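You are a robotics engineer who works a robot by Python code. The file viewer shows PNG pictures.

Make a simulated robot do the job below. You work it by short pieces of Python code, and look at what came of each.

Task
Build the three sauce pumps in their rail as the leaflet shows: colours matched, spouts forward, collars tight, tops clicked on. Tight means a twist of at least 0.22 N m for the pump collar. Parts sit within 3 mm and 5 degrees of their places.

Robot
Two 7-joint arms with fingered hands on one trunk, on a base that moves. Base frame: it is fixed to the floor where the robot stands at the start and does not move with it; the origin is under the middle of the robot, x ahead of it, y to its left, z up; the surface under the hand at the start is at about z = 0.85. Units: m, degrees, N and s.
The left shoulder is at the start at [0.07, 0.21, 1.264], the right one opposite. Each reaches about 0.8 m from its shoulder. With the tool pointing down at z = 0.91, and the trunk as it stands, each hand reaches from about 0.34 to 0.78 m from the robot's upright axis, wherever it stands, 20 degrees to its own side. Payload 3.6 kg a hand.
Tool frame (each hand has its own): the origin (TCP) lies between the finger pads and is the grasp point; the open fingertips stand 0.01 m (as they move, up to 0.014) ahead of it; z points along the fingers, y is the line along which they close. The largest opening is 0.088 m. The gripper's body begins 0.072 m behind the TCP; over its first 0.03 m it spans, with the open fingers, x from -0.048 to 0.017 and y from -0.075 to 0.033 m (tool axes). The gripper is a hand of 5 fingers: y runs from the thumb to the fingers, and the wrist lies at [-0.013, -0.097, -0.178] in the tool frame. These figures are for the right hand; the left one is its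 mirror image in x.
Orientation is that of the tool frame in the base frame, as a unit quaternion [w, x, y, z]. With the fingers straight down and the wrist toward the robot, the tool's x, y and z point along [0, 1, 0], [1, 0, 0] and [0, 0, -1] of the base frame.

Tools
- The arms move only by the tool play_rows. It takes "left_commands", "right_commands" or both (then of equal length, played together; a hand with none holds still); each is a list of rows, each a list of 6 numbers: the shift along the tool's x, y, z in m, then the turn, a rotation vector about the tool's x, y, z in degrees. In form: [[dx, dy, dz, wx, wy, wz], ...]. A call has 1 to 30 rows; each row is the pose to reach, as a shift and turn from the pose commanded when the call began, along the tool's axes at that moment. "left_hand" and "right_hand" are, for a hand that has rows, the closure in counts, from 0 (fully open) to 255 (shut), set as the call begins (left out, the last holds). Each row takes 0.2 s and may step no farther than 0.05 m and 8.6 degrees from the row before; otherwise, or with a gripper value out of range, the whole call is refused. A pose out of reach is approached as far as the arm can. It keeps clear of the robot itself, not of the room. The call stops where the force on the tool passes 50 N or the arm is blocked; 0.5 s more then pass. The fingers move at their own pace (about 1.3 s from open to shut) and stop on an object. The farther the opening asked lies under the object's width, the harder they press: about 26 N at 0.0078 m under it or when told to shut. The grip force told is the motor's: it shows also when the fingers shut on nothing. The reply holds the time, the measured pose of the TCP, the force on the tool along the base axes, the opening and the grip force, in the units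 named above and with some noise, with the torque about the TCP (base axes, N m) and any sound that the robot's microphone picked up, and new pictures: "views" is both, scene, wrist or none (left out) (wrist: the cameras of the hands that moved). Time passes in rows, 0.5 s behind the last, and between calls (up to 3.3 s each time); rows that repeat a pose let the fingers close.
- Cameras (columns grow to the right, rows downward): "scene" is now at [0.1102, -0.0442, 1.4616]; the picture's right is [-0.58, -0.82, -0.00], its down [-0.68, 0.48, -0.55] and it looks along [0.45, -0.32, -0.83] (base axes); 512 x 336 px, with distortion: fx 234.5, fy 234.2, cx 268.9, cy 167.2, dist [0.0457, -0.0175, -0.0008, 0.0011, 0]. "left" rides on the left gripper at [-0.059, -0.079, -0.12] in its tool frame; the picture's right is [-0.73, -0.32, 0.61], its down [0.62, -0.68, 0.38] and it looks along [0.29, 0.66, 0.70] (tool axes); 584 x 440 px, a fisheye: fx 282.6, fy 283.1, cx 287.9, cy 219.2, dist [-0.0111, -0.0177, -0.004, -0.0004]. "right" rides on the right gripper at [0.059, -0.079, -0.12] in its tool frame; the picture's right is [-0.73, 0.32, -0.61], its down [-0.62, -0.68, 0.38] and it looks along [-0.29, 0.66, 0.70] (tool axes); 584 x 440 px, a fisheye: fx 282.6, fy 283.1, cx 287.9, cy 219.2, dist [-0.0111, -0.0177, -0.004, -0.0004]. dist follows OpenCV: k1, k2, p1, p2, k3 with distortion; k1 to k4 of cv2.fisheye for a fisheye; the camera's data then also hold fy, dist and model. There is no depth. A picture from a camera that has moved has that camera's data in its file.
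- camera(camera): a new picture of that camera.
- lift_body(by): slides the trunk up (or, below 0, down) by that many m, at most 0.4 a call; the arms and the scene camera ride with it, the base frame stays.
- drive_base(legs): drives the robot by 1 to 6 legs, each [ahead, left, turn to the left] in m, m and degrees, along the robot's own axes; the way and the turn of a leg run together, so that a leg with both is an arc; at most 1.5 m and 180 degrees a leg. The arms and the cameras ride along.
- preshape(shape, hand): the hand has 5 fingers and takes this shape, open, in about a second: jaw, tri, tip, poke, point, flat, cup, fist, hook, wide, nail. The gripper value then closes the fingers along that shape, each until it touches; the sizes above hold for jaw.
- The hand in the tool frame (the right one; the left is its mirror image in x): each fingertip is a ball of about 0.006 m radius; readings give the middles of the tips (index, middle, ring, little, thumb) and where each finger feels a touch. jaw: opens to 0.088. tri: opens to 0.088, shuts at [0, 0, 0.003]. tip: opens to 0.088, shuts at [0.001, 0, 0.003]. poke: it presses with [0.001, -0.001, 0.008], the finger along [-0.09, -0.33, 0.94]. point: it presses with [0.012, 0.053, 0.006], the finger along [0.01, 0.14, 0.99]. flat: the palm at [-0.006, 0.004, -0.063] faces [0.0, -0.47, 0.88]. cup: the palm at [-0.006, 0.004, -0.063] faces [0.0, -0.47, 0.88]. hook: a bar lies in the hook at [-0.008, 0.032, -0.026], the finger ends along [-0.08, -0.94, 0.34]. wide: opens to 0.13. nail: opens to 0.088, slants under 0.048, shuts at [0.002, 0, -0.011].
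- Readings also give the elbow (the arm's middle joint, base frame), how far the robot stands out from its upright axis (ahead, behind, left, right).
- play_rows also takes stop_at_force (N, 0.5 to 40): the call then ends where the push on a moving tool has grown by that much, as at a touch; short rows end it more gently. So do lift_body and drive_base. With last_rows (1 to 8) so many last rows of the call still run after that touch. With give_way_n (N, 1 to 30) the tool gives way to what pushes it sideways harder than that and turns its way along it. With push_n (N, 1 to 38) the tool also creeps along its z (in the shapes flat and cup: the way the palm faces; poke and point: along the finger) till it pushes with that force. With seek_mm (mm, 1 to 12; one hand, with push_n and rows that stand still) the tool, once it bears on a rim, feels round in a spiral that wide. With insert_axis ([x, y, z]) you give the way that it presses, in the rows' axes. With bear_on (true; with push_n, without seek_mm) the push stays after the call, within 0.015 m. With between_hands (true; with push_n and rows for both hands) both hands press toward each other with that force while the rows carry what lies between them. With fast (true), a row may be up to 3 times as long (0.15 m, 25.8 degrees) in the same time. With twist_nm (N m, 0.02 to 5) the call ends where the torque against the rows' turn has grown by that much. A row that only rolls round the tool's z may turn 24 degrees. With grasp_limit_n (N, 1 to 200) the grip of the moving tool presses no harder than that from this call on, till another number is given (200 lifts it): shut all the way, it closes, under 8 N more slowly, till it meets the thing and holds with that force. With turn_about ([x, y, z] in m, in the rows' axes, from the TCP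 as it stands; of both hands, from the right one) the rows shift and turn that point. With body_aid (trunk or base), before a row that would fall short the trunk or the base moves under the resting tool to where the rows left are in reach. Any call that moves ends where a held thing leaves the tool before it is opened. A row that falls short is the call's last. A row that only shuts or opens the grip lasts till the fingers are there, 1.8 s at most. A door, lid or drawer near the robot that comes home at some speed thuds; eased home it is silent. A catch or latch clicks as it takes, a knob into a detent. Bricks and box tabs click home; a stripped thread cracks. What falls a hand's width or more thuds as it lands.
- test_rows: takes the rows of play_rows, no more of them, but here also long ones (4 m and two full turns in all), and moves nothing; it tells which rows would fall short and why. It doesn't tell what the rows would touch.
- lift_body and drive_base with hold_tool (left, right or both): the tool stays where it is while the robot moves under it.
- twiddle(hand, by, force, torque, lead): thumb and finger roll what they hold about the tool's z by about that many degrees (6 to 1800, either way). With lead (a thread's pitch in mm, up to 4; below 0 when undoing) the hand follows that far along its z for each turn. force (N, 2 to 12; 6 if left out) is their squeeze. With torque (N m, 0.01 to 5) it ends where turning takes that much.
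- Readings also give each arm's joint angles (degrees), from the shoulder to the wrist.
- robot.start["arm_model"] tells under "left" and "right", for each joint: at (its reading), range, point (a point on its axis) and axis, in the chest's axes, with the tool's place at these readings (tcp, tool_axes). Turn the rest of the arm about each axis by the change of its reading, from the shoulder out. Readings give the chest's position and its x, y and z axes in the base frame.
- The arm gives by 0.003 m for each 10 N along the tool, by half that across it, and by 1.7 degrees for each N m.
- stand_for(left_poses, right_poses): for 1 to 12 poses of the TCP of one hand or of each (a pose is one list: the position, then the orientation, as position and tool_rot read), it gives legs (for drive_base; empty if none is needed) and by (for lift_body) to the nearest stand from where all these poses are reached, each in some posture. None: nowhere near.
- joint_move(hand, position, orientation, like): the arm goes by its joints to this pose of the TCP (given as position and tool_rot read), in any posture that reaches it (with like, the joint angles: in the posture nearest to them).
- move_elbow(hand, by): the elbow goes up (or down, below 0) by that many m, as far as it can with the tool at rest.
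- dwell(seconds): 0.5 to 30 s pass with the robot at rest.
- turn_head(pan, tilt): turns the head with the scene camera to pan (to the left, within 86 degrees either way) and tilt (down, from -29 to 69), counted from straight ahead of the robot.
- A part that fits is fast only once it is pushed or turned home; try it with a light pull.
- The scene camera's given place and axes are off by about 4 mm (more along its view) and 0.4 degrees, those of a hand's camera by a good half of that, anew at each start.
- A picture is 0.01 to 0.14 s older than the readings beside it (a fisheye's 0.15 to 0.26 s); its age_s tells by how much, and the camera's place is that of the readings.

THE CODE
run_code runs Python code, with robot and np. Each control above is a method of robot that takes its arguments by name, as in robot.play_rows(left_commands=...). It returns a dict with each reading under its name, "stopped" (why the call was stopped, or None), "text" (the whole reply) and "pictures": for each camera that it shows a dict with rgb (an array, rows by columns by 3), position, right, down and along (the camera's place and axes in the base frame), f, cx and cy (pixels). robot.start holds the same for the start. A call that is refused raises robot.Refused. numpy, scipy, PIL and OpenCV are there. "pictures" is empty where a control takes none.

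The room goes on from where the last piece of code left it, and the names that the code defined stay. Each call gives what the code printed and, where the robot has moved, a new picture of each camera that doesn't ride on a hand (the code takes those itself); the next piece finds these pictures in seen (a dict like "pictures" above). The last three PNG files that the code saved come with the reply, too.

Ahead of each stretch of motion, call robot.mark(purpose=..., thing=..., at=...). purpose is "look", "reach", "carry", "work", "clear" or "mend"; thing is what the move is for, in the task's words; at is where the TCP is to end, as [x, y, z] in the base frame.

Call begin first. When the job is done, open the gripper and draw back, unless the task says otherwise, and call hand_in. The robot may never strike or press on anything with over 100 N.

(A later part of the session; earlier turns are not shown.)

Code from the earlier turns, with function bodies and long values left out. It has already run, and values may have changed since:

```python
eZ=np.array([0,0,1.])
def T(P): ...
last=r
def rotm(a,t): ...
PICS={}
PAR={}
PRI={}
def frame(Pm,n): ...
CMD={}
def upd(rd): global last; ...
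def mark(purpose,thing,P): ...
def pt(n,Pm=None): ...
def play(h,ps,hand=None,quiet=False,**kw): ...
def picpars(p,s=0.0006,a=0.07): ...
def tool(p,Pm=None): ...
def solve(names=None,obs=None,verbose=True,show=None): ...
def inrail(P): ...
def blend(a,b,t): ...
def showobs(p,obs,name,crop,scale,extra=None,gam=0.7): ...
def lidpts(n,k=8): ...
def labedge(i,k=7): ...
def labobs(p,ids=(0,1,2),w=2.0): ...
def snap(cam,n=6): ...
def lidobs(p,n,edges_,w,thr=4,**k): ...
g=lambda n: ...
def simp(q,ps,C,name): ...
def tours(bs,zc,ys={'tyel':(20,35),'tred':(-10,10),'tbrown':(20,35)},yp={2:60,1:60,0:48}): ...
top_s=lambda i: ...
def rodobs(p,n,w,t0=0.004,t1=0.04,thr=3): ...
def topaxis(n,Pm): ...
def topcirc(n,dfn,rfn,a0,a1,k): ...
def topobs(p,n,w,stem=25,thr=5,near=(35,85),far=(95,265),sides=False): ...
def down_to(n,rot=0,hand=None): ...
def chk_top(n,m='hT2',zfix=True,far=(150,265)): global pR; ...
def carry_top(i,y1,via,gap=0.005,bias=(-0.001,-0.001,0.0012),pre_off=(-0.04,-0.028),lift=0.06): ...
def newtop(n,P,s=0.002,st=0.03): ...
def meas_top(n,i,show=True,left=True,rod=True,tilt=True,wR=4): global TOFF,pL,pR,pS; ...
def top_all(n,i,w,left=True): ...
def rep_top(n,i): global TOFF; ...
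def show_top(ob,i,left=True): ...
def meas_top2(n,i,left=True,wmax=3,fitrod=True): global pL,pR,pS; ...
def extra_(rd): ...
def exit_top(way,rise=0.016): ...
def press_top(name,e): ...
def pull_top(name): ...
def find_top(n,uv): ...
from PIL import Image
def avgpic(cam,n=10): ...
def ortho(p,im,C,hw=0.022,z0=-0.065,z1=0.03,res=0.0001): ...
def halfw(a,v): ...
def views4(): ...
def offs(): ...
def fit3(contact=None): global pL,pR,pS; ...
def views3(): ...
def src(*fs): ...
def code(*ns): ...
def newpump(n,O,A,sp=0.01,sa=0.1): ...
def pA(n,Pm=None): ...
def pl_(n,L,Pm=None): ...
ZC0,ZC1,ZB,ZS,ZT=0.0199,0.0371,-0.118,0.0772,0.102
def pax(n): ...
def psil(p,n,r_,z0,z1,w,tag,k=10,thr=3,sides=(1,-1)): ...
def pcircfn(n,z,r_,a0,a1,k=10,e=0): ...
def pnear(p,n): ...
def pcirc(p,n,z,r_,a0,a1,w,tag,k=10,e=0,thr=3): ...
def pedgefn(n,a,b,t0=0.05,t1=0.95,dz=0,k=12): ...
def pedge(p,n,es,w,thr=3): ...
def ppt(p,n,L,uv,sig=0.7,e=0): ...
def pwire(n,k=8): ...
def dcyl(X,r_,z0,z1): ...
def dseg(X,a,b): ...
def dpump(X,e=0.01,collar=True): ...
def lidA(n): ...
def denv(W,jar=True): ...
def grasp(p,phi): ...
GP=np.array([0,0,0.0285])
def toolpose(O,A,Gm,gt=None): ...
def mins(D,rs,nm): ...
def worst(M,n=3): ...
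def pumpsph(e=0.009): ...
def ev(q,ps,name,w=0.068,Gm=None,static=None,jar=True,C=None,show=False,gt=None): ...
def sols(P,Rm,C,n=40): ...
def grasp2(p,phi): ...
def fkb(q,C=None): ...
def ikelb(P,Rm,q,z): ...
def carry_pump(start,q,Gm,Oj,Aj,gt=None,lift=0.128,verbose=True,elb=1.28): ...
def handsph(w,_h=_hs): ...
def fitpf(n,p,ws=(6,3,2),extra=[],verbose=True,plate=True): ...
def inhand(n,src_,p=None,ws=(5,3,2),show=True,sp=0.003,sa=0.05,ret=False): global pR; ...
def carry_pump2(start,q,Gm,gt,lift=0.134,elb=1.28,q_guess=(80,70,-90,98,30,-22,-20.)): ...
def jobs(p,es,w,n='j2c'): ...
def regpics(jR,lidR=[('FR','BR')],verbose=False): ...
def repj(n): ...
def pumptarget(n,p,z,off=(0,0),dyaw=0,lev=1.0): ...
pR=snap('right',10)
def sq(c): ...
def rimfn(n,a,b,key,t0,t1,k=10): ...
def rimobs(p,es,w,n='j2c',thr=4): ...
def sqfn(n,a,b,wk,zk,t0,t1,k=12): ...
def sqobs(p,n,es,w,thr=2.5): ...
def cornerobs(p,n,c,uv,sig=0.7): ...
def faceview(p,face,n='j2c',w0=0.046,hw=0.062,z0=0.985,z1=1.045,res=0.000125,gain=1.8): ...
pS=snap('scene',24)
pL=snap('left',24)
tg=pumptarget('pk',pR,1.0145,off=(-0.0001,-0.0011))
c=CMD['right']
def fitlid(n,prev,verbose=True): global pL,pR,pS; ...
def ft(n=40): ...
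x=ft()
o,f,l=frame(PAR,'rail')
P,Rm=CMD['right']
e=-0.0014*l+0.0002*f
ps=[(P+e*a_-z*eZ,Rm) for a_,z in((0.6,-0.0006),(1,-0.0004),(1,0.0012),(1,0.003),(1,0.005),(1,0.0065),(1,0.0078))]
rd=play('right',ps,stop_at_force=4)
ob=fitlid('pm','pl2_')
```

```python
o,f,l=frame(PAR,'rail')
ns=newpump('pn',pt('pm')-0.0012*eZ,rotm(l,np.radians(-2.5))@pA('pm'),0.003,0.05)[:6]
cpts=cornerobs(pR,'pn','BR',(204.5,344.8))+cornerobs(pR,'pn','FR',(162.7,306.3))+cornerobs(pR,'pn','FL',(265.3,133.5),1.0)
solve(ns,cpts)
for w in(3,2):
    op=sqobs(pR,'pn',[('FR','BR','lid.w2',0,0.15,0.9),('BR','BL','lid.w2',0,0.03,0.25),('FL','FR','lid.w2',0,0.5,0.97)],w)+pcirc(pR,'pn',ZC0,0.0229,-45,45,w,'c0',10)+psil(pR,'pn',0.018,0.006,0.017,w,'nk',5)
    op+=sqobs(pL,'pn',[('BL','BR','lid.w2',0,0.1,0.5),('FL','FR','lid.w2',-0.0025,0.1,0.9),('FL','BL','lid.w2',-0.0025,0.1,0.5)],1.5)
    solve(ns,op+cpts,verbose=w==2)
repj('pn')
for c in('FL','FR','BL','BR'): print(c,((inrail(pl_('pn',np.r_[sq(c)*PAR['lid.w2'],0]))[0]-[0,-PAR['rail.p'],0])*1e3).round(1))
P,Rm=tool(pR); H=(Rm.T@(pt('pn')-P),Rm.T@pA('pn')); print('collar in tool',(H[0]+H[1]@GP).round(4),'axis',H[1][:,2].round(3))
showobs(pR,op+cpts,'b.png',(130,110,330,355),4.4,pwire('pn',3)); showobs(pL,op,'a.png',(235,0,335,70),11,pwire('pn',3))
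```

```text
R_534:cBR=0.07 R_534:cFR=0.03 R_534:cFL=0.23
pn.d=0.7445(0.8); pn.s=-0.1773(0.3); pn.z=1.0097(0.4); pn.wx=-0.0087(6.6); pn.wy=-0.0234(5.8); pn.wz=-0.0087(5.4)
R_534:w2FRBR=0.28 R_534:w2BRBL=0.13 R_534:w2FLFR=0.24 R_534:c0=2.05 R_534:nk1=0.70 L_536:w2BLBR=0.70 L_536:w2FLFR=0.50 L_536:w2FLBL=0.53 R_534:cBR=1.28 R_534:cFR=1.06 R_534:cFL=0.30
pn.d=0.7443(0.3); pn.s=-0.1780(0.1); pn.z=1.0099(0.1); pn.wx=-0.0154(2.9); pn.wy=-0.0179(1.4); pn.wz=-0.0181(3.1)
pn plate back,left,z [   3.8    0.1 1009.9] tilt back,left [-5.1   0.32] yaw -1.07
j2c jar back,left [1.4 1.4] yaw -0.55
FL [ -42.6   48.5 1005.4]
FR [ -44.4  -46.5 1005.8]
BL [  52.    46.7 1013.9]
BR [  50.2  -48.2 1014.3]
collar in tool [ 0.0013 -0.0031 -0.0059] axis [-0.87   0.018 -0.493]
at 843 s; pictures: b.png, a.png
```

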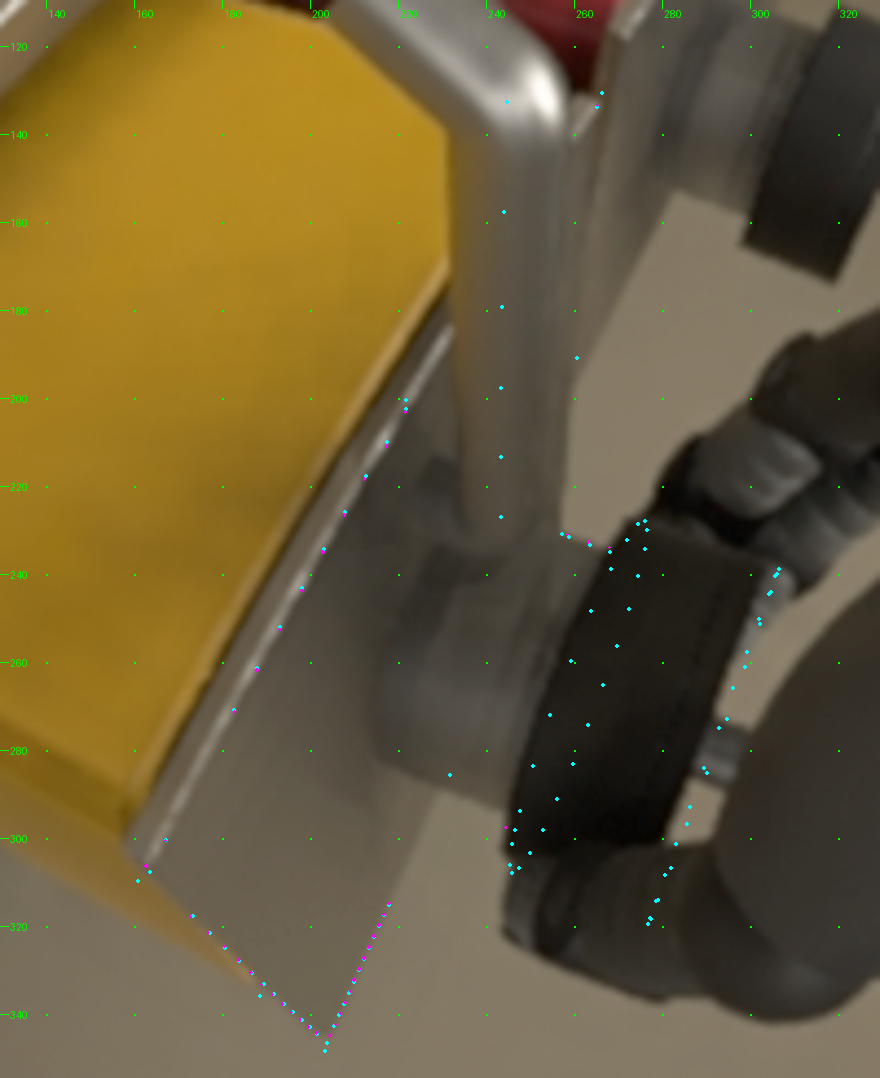

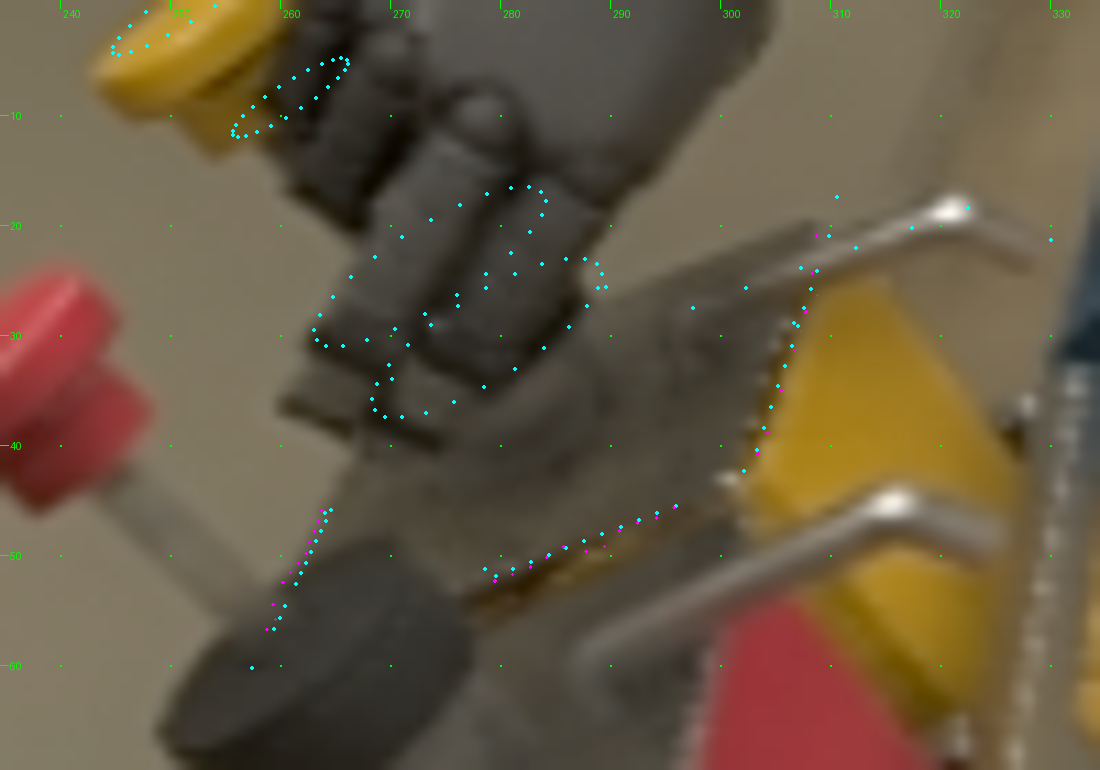

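```python
c=CMD['right']; Pt,Rt_=tool(pR); e=-0.0031*f+0.0004*l
Fe=pl_('pn',(-0.047,0,-0.003))[0]+(c[0]-Pt)+e
ps=[(c[0]+0.4*e+0.001*eZ,c[1]),(c[0]+e+0.001*eZ,c[1]),(c[0]+e+0.0005*eZ,c[1])]
for a_ in(1,2,3,4,4.7,5.1):
    dR=rotm(l,np.radians(a_)); ps.append((Fe+dR@(c[0]+e-Fe)-0.0001*a_*eZ,dR@c[1]))
ev(np.array(last['right_joint angles']),ps,'seat',0.044)
mark('mend','seat the caramel pump lid in its jar',ps[-1][0])
rd=play('right',ps,stop_at_force=5); print(extra_(rd))
def fitlid2(n,O,A):
    global pR,pS,pL,H
    pR=snap('right',10); pS=snap('scene',16); pL=snap('left',16)
    for k in picpars(pR): PRI[k]=(PRI[k][0],PRI[k][1]*3)
    for w in(6,3,2):
        ol=[o for o in labobs(pS,w=1.5)+labobs(pL,w=2)+labobs(pR,(2,),w=w) if len(o[2])]+lidobs(pR,'m1',[('FL','FR',0.5,0.97)],min(w,3))
        solve(picpars(pR)+picpars(pS)+picpars(pL),ol,verbose=False)
    P,Rm=tool(pR); ns=newpump(n,P+Rm@O,Rm@A,0.003,0.05)[:6]
    for w in(7,4,2):
        op=sqobs(pR,n,[('FR','BR','lid.w2',0,0.15,0.9),('BR','BL','lid.w2',0,0.03,0.25),('FL','FR','lid.w2',0,0.5,0.97)],w)+psil(pR,n,0.018,0.006,0.017,min(w,3),'nk',5)
        op+=sqobs(pL,n,[('BL','BR','lid.w2',0,0.1,0.5),('FL','FR','lid.w2',-0.0025,0.1,0.9),('FL','BL','lid.w2',-0.0025,0.1,0.5)],1.5)
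        solve(ns,op,verbose=False)
    repj(n); H=(Rm.T@(pt(n)-P),Rm.T@pA(n)); print('collar in tool',(H[0]+H[1]@GP).round(4),'axis',H[1][:,2].round(3))
    Image.fromarray(np.vstack([faceview(pL,'L'),faceview(pR,'F')])).save('a.png'); showobs(pR,op+ol,'b.png',(110,90,330,355),4.2)
fitlid2('po',*H)
```

```text
seat 9 err 0.0 end [ 64.  56. -79.  83.  38. -13. -29.] margin [106.  78.  68.  58. 126.  68. 143.] min|q6| 13.0 step [2. 0. 2. 1. 2. 1. 1.]
     [('jars', 0.017, 'tipf', 8), ('leaf', 0.027, 'fore', 1), ('red', 0.03, 'fing', 7), ('rail', 0.072, 'tipf', 8), ('wall', 0.113, 'tipf', 7), ('shelf', 0.146, 'fore', 8), ('sock', 0.154, 'cam', 2)]
t=845.1 stop=stopped in row 7 (right hand): the force on the tool changed by as much as was asked; the commanded pose now lies on the row's line, as far along as the tool got right pos=[ 0.745  -0.1757  1.0387] y=[0.066 0.998 0.017] z=[ 0.889 -0.052 -0.456] F=[ 1.  -0.9  1.6] M=[-0.07 -0.15 -0.02] w=0.0324 ff=26.0
   q [58.5, 56.5, -72.6, 86.1, 31.5, -13.9, -27.4] elbow [ 0.366 -0.454  1.191] chest [-0.0353 -0.0908  1.2865] {'shelf': (0.154, 'fore'), 'leaf': (0.034, 'fore'), 'wall': (0.108, 'fing')}
    {'right_touch': [[0.0072, 0.0221, 0.0017], [-0.0072, 0.0203, 0.0026], None, [-0.0351, 0.0012, -0.0383], [0.0003, -0.0235, -0.0015]], "right joints allow a turn about the tool's z of": [80.0, -180.0], 'stopped in row 7 (right hand)': "the force on the tool changed by as much as was asked; the commanded pose now lies on the row's line, as far along as the tool got"}
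   meas-cmd [0. 0. 0.] [0. 0. 0.]
["stopped in row 7 (right hand): the force on the tool changed by as much as was asked; the commanded pose now lies on the row's line, as far along as the tool got"]
po plate back,left,z [   1.8    0.4 1010.1] tilt back,left [-3.81  0.58] yaw -1.04
j2c jar back,left [1.4 1.4] yaw -0.55
collar in tool [ 0.0014 -0.0031 -0.0058] axis [-0.86   0.019 -0.51 ]
at 845 s; pictures: scene, a.png, b.png
```

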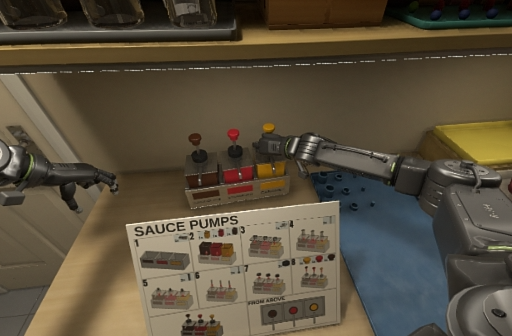

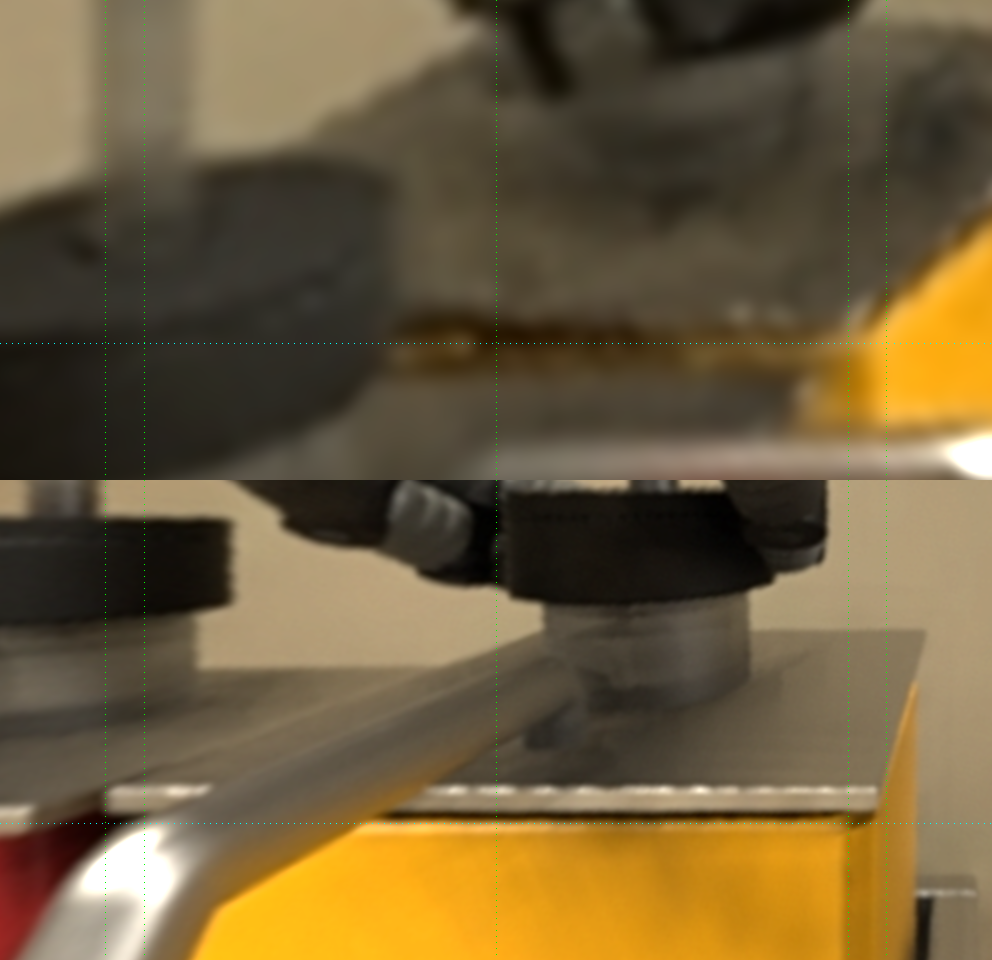

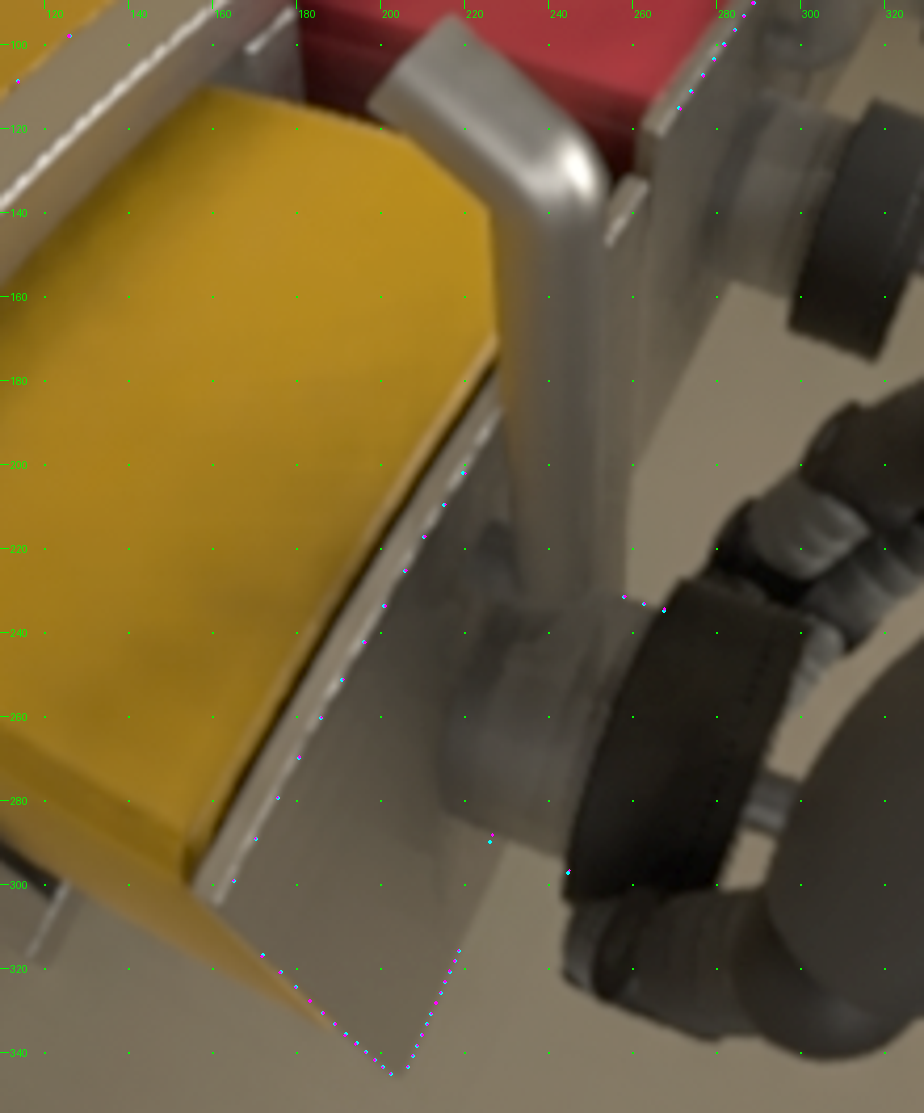

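```python
c=CMD['right']; Pt,Rt_=tool(pR); e=-0.0028*f+0.0001*l
Fe=pl_('po',(-0.047,0,-0.003))[0]+(c[0]-Pt)+e
ps=[(c[0]+0.0018*eZ,c[1]),(c[0]+0.5*e+0.002*eZ,c[1]),(c[0]+e+0.002*eZ,c[1]),(c[0]+e+0.001*eZ,c[1])]
for a_,dz in((0.8,0),(1.6,0.0005),(2.4,0.001),(3.0,0.0014),(3.3,0.0017)):
    dR=rotm(l,np.radians(a_)); ps.append((Fe+dR@(c[0]+e-Fe)-dz*eZ,dR@c[1]))
rd=play('right',ps,stop_at_force=7); print(extra_(rd))
fitlid2('pp',*H)
```

```text
t=847.4 stop=None right pos=[ 0.7444 -0.1757  1.0357] y=[0.068 0.998 0.012] z=[ 0.858 -0.052 -0.511] F=[-0.9 -0.8  1.9] M=[-0.09 -0.2  -0.03] w=0.0324 ff=26.1
   q [64.7, 56.9, -80.3, 85.2, 40.3, -13.9, -30.1] elbow [ 0.372 -0.45   1.208] chest [-0.0353 -0.0906  1.2866] {'shelf': (0.142, 'fore'), 'leaf': (0.043, 'fore'), 'wall': (0.107, 'fing')}
    {'right_touch': [[0.0072, 0.022, 0.0015], [-0.0058, 0.0205, 0.0015], None, [-0.0366, 0.0021, -0.0378], [-0.0001, -0.0238, -0.0018]], "right joints allow a turn about the tool's z of": [80.0, -190.0]}
   meas-cmd [ 0.0004 -0.      0.0017] [ 0.2   0.35 -0.04]
[]
pp plate back,left,z [  -5.6   -1.5 1009.8] tilt back,left [ 0.56 -0.34] yaw -0.87
j2c jar back,left [1.4 1.4] yaw -0.55
collar in tool [ 0.0018 -0.0039 -0.0073] axis [-0.866  0.012 -0.5  ]
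at 847 s; pictures: scene, a.png, b.png
```

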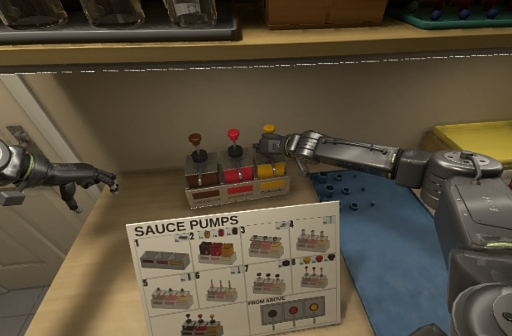

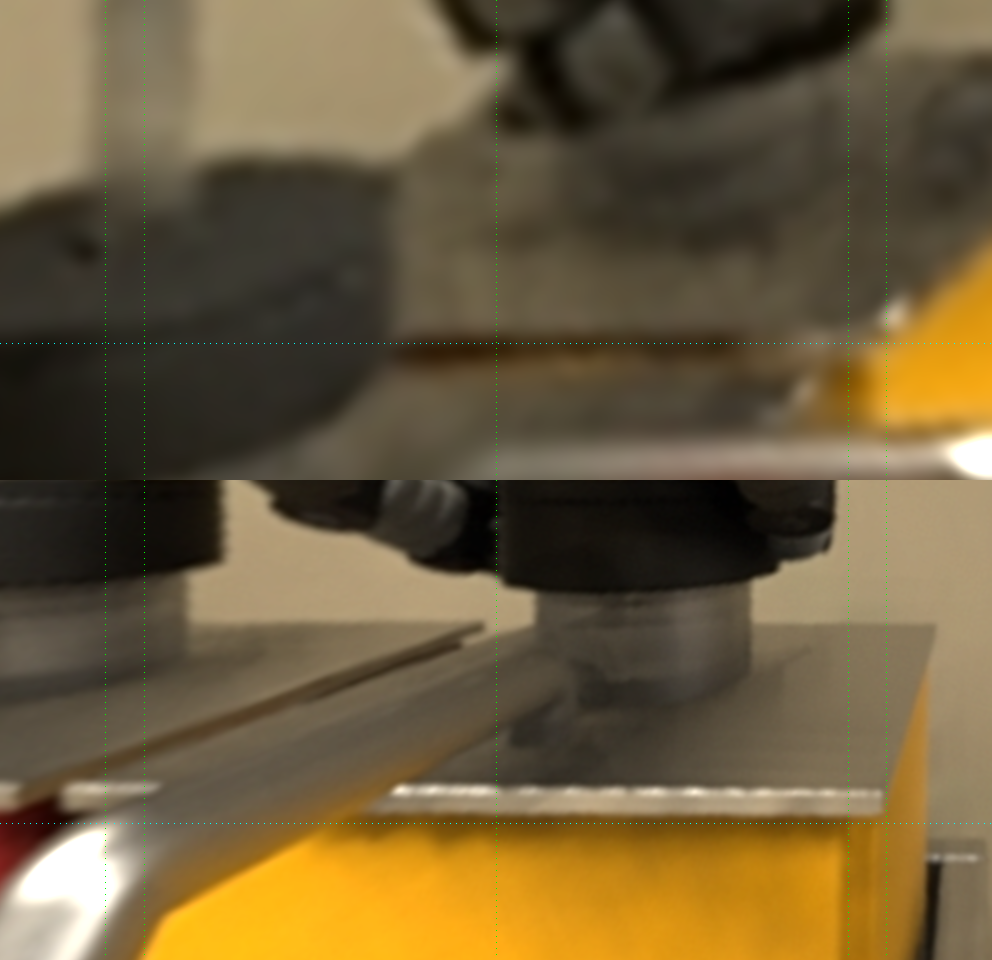

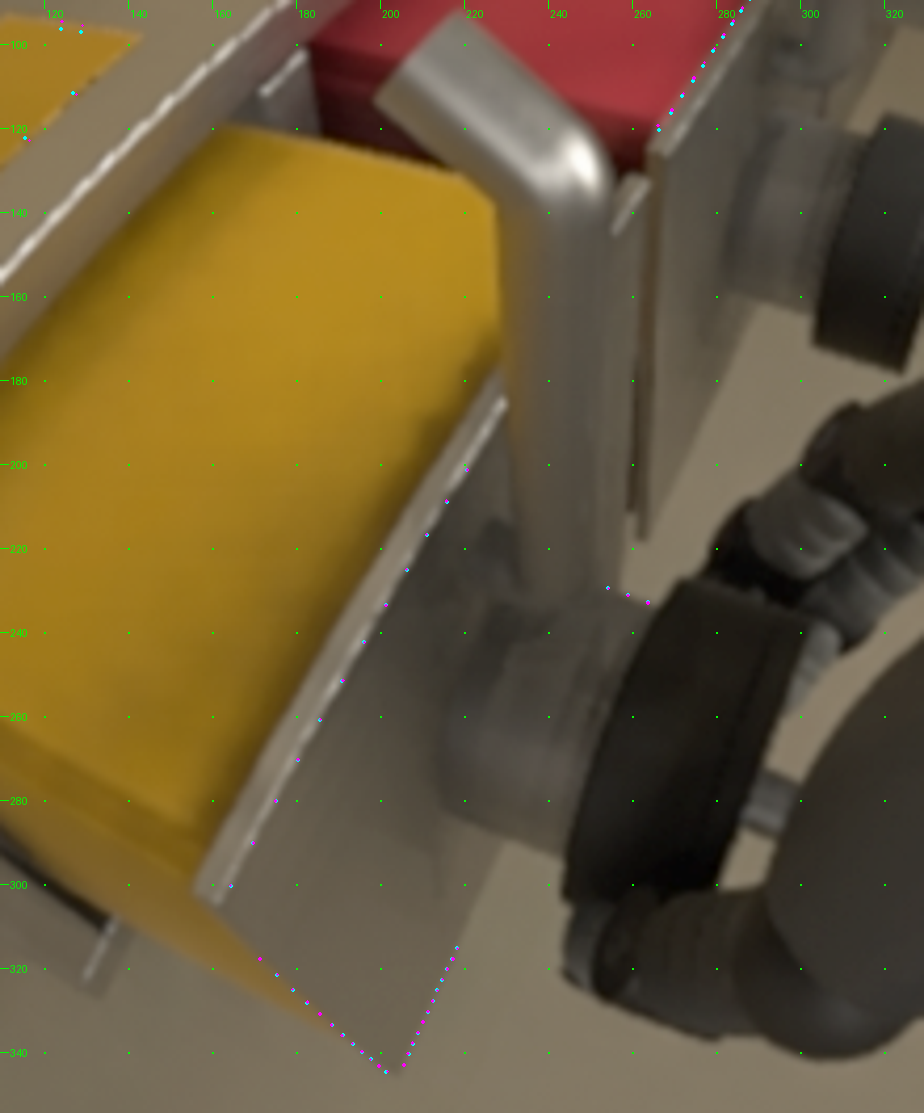

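```python
def resetp(p):
    for k in picpars(p): PAR[k]=PRI[k][0]
resetp(pR)
prevR=PICS[[k for k in PICS if k.startswith('R_')][-2]]; print(prevR['name'],[round(PAR[k]-PRI[k][0],4) for k in picpars(prevR)])
showobs(pR,[],'b.png',(0,20,340,360),3.3,np.vstack([labedge(i)(PAR)[0] for i in range(3)]+[lidpts('m1'),lidpts('m0'),lidpts('m2')]))
showobs(pL,[],'a.png',(225,0,345,110),9,np.vstack([lidpts('m1'),lidpts('m2')])); showobs(pS,[],'c.png',(210,115,300,200),11,np.vstack([lidpts('m1',4),lidpts('m2',4)]))
```

```text
R_537 [0.0016, -0.0015, -0.0031, -0.0017, -0.0037, -0.0007]
at 847 s; pictures: b.png, a.png, c.png
```

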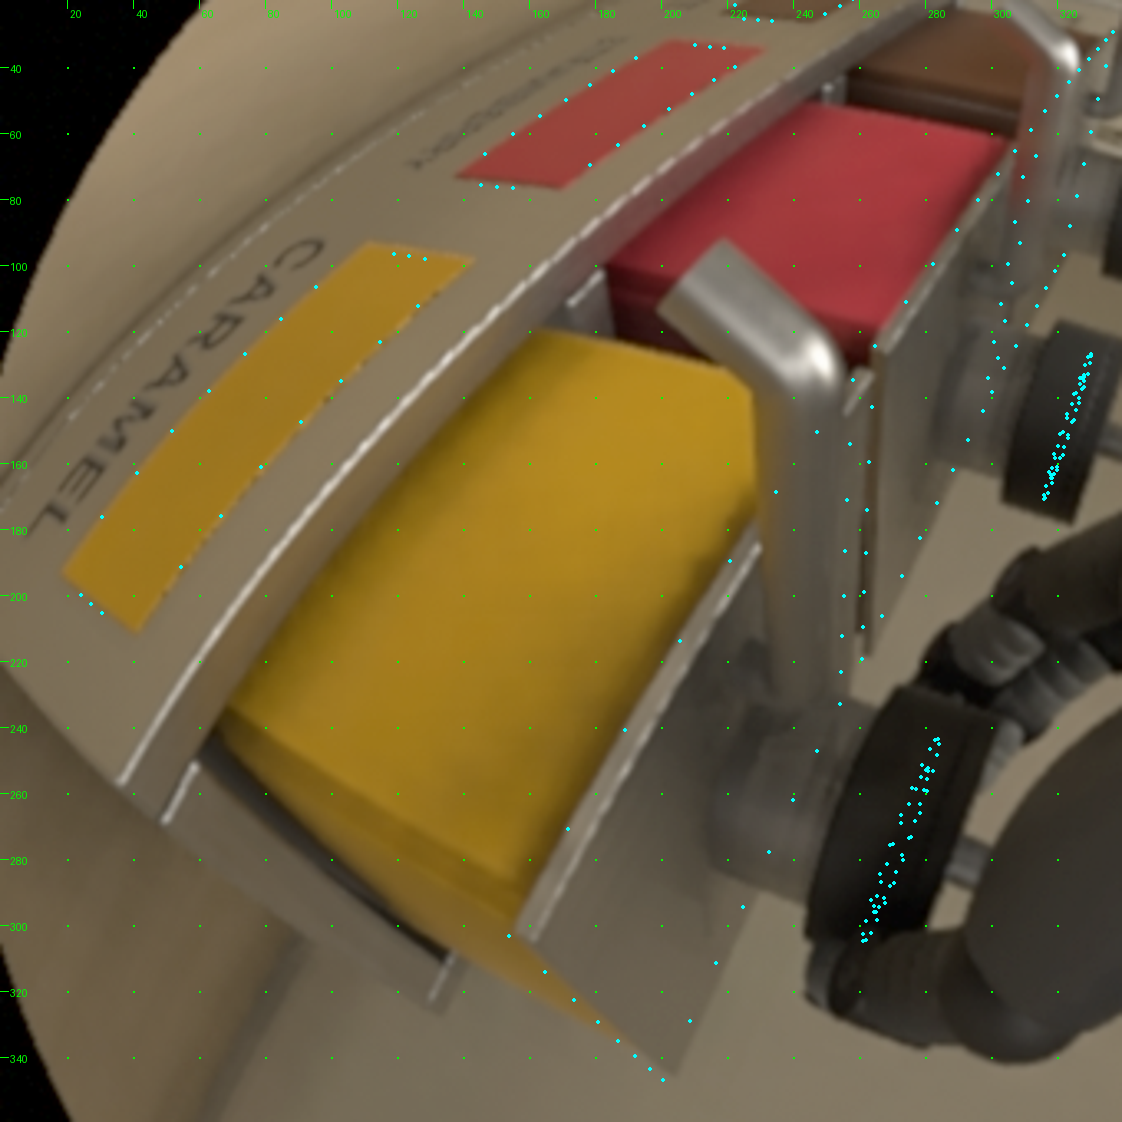

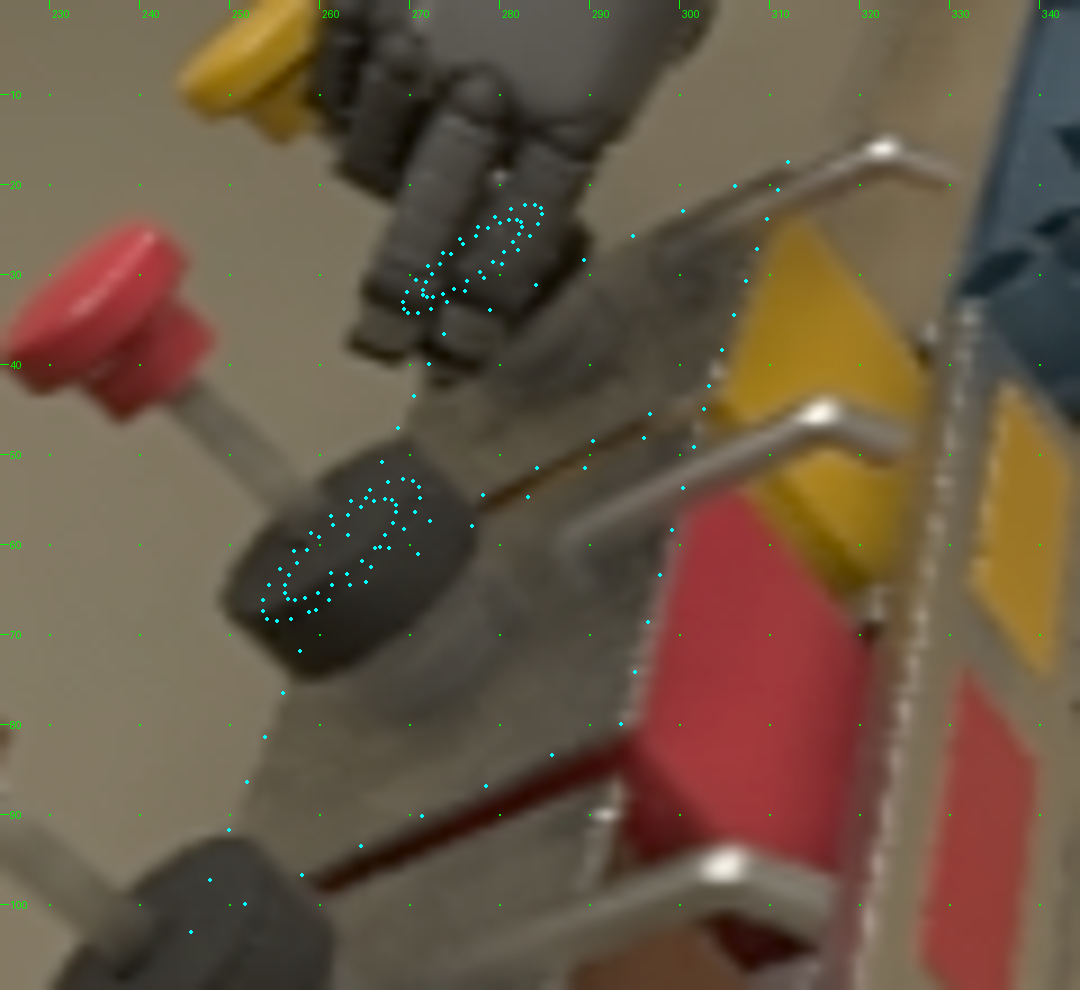

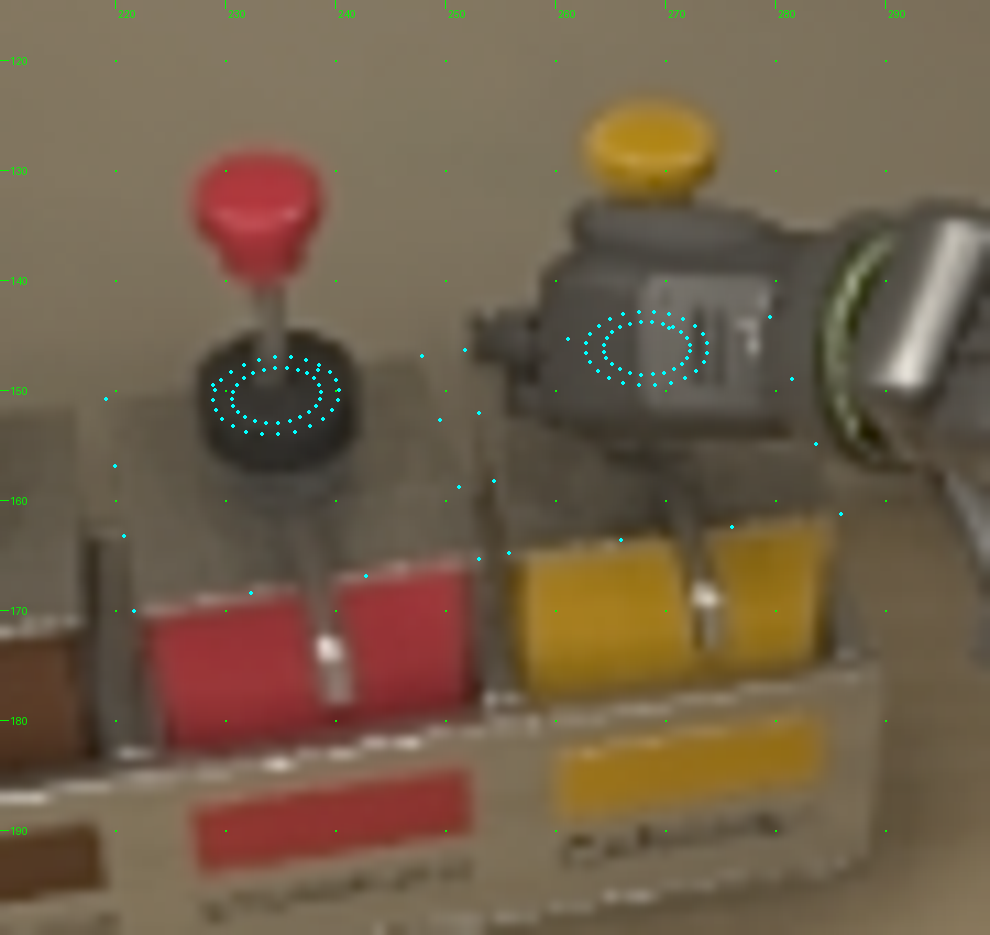

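```python
def final_fit(tag,useR=True,show=True):
    if useR:
        resetp(pR)
        for w in(5,3,2): solve(picpars(pR),[o for o in labobs(pR,(1,2),w=w) if len(o[2])],verbose=w==2)
    for p_ in(pS,pL):
        for w in(2,1.5): solve(picpars(p_),[o for o in labobs(p_,w=w) if len(o[2])],verbose=False)
    res={}
    for i,m in((1,'m1'),(2,'m2')):
        n=tag+str(i); ns=newpump(n,pt(m),lidA(m),0.003,0.03)[:6]
        for w in(8,4,2):
            op=[]
            if useR: op+=sqobs(pR,n,[('FR','BR','lid.w2',0,0.15,0.9),('BR','BL','lid.w2',0,0.03,0.25),('FL','FR','lid.w2',0,0.5,0.97)],w if i==2 else min(w,3))
            op+=sqobs(pL,n,[('BL','BR','lid.w2',0,0.1,0.5),('FL','FR','lid.w2',-0.0025,0.1,0.9),('FL','BL','lid.w2',-0.0025,0.1,0.5)],2)+sqobs(pS,n,[('FL','FR','lid.w2',-0.0025,0.05,0.4),('FL','FR','lid.w2',-0.0025,0.68,0.95)],1.2)
            solve(ns,op,verbose=False)
        c=inrail(pt(n))[0]-[0,(1-i)*PAR['rail.p'],0]; Ar=lidA('rail').T@pA(n)
        print(n,'plate back,left,z',(c*1e3).round(1),'tilt back,left',np.degrees(Ar[:2,2]).round(2),'yaw',np.degrees(np.arctan2(Ar[1,0],Ar[0,0])).round(2)); res[i]=op
    ob=res[1]+res[2]
    if show and useR: showobs(pR,ob+labobs(pR,(1,2),w=2),'b.png',(0,20,340,360),3.3)
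    if show: showobs(pL,ob,'a.png',(225,0,345,110),9)
    return ob
ob=final_fit('fq')
Image.fromarray(np.vstack([faceview(pL,'L'),faceview(pR,'F')])).save('c.png')
```

```text
R_540:lab1=0.25 R_540:lab2=0.40

fq1 plate back,left,z [   1.9   -0.7 1004.9] tilt back,left [-0.31  0.01] yaw 2.58
fq2 plate back,left,z [   0.5   -0.1 1005.8] tilt back,left [-0.09 -0.19] yaw -0.62
at 847 s; pictures: b.png, a.png, c.png
```

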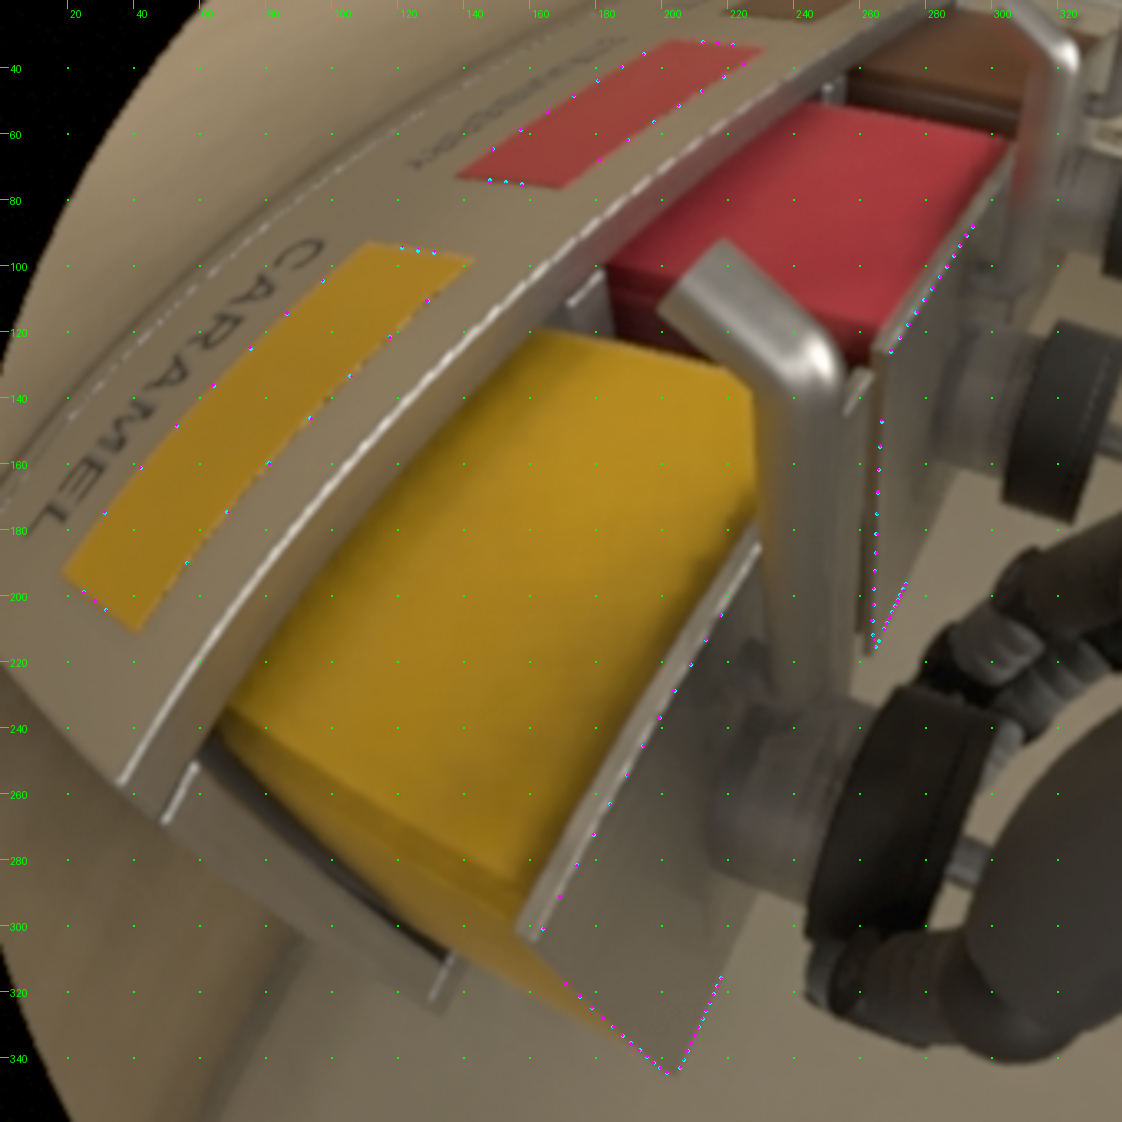

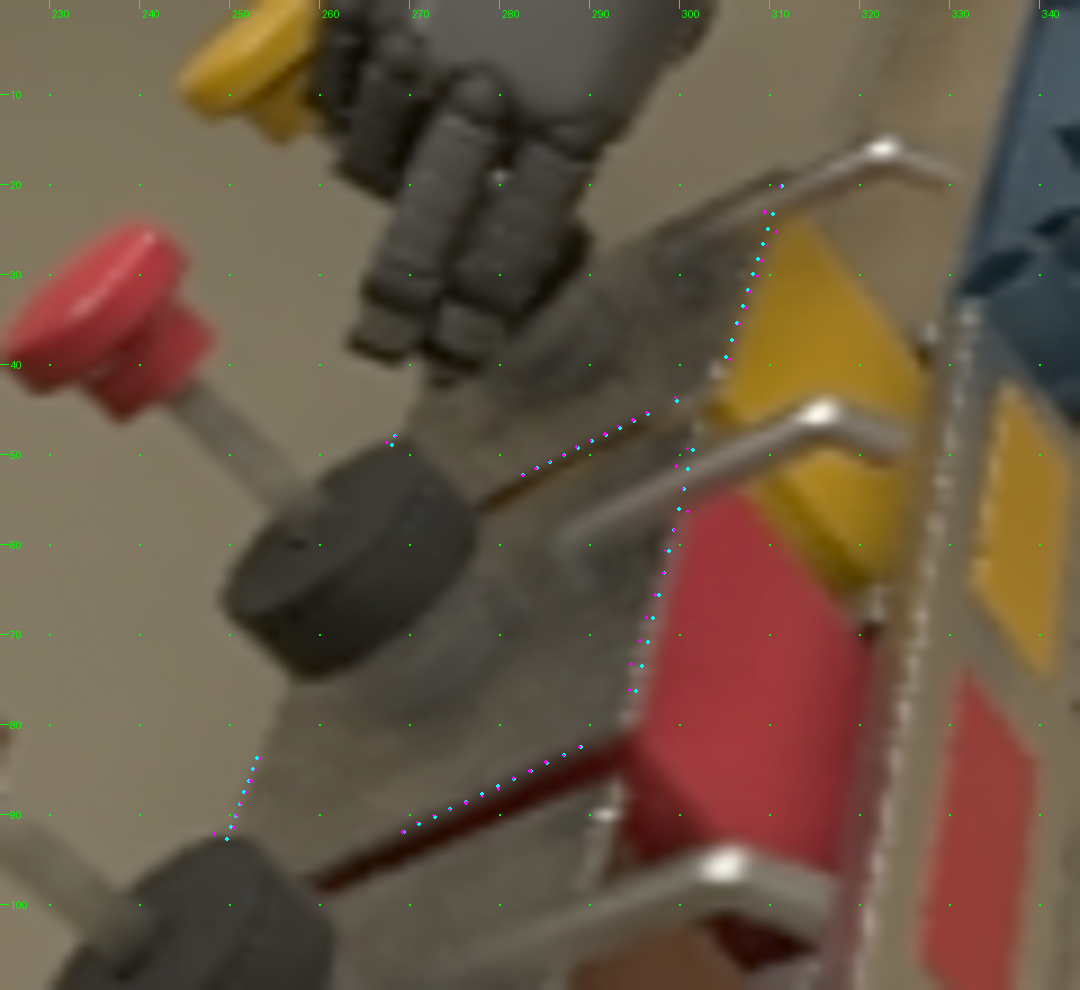

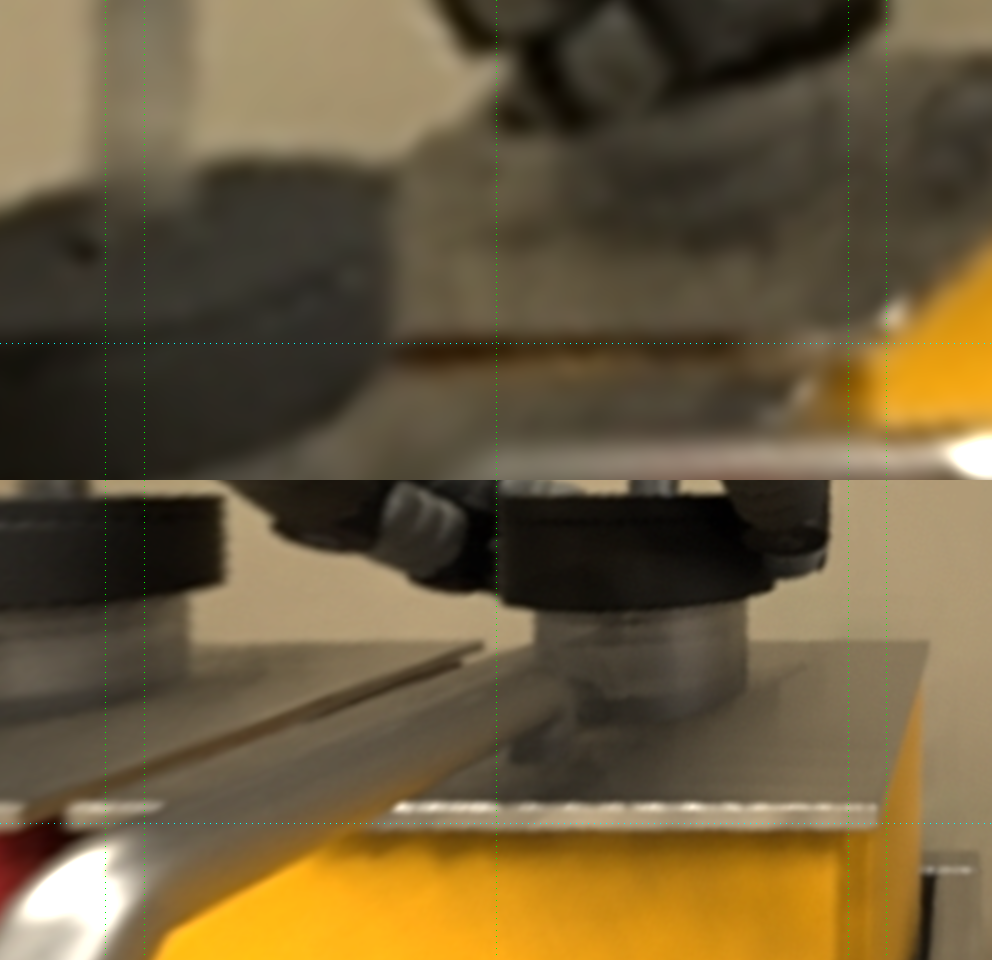

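```python
c=CMD['right']; piv=c[0]+c[1]@np.array([0.0005,0,0.0005]); yax=c[1][:,1]
ps=[]
for a_ in(1.5,3.5,5.5,6.5):
    dR=rotm(yax,np.radians(-a_)); ps.append((piv+dR@(c[0]-piv)+0.0001*a_*eZ,dR@c[1]))
print(T(c[1][:,2]).round(3),T(ps[-1][1][:,2]).round(3)); assert ps[-1][1][2,2]>c[1][2,2]
ev(np.array(last['right_joint angles']),ps,'pitch',0.044)
mark('clear','let go of the caramel pump collar',ps[-1][0])
rd=play('right',ps,stop_at_force=6); print(extra_(rd))
pR=snap('right',10); pS=snap('scene',16); pL=snap('left',16); ob=final_fit('fr')
```

```text
[ 0.861 -0.053 -0.506] [ 0.912 -0.058 -0.405]
pitch 4 err 0.0 end [ 53.  55. -66.  85.  24. -13. -26.] margin [109.  78.  70.  59. 128.  68. 143.] min|q6| 13.0 step [4. 1. 4. 1. 5. 1. 1.]
     [('jars', 0.017, 'tipf', 0), ('leaf', 0.023, 'fore', 3), ('red', 0.028, 'fing', 2), ('rail', 0.072, 'tipf', 0), ('wall', 0.117, 'tipf', 0), ('sock', 0.15, 'cam', 3), ('shelf', 0.151, 'fore', 0)]
t=848.6 stop=None right pos=[ 0.7441 -0.1757  1.0353] y=[0.067 0.998 0.01 ] z=[ 0.906 -0.057 -0.42 ] F=[ 0.5  0.5 -0.3] M=[0.01 0.   0.01] w=0.0323 ff=25.9
   q [53.8, 55.9, -67.6, 86.6, 25.5, -13.9, -26.2] elbow [ 0.363 -0.454  1.18 ] chest [-0.0348 -0.0909  1.2865] {'shelf': (0.167, 'fore'), 'leaf': (0.026, 'fore'), 'wall': (0.11, 'fing')}
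    {'right_touch': [[0.0068, 0.0212, 0.0018], [-0.0075, 0.0195, 0.0018], None, None, [-0.0003, -0.024, -0.0024]], "right joints allow a turn about the tool's z of": [80.0, -180.0]}
   meas-cmd [ 0.0002 -0.0001  0.0007] [0.12 0.91 0.03]
[]
R_543:lab1=0.22 R_543:lab2=0.44

fr1 plate back,left,z [  -1.1    1.1 1006.2] tilt back,left [-0.74  0.46] yaw 1.93
fr2 plate back,left,z [   1.1    0.1 1006.2] tilt back,left [-1.28  0.32] yaw -0.8
at 849 s; pictures: scene, b.png, a.png
```

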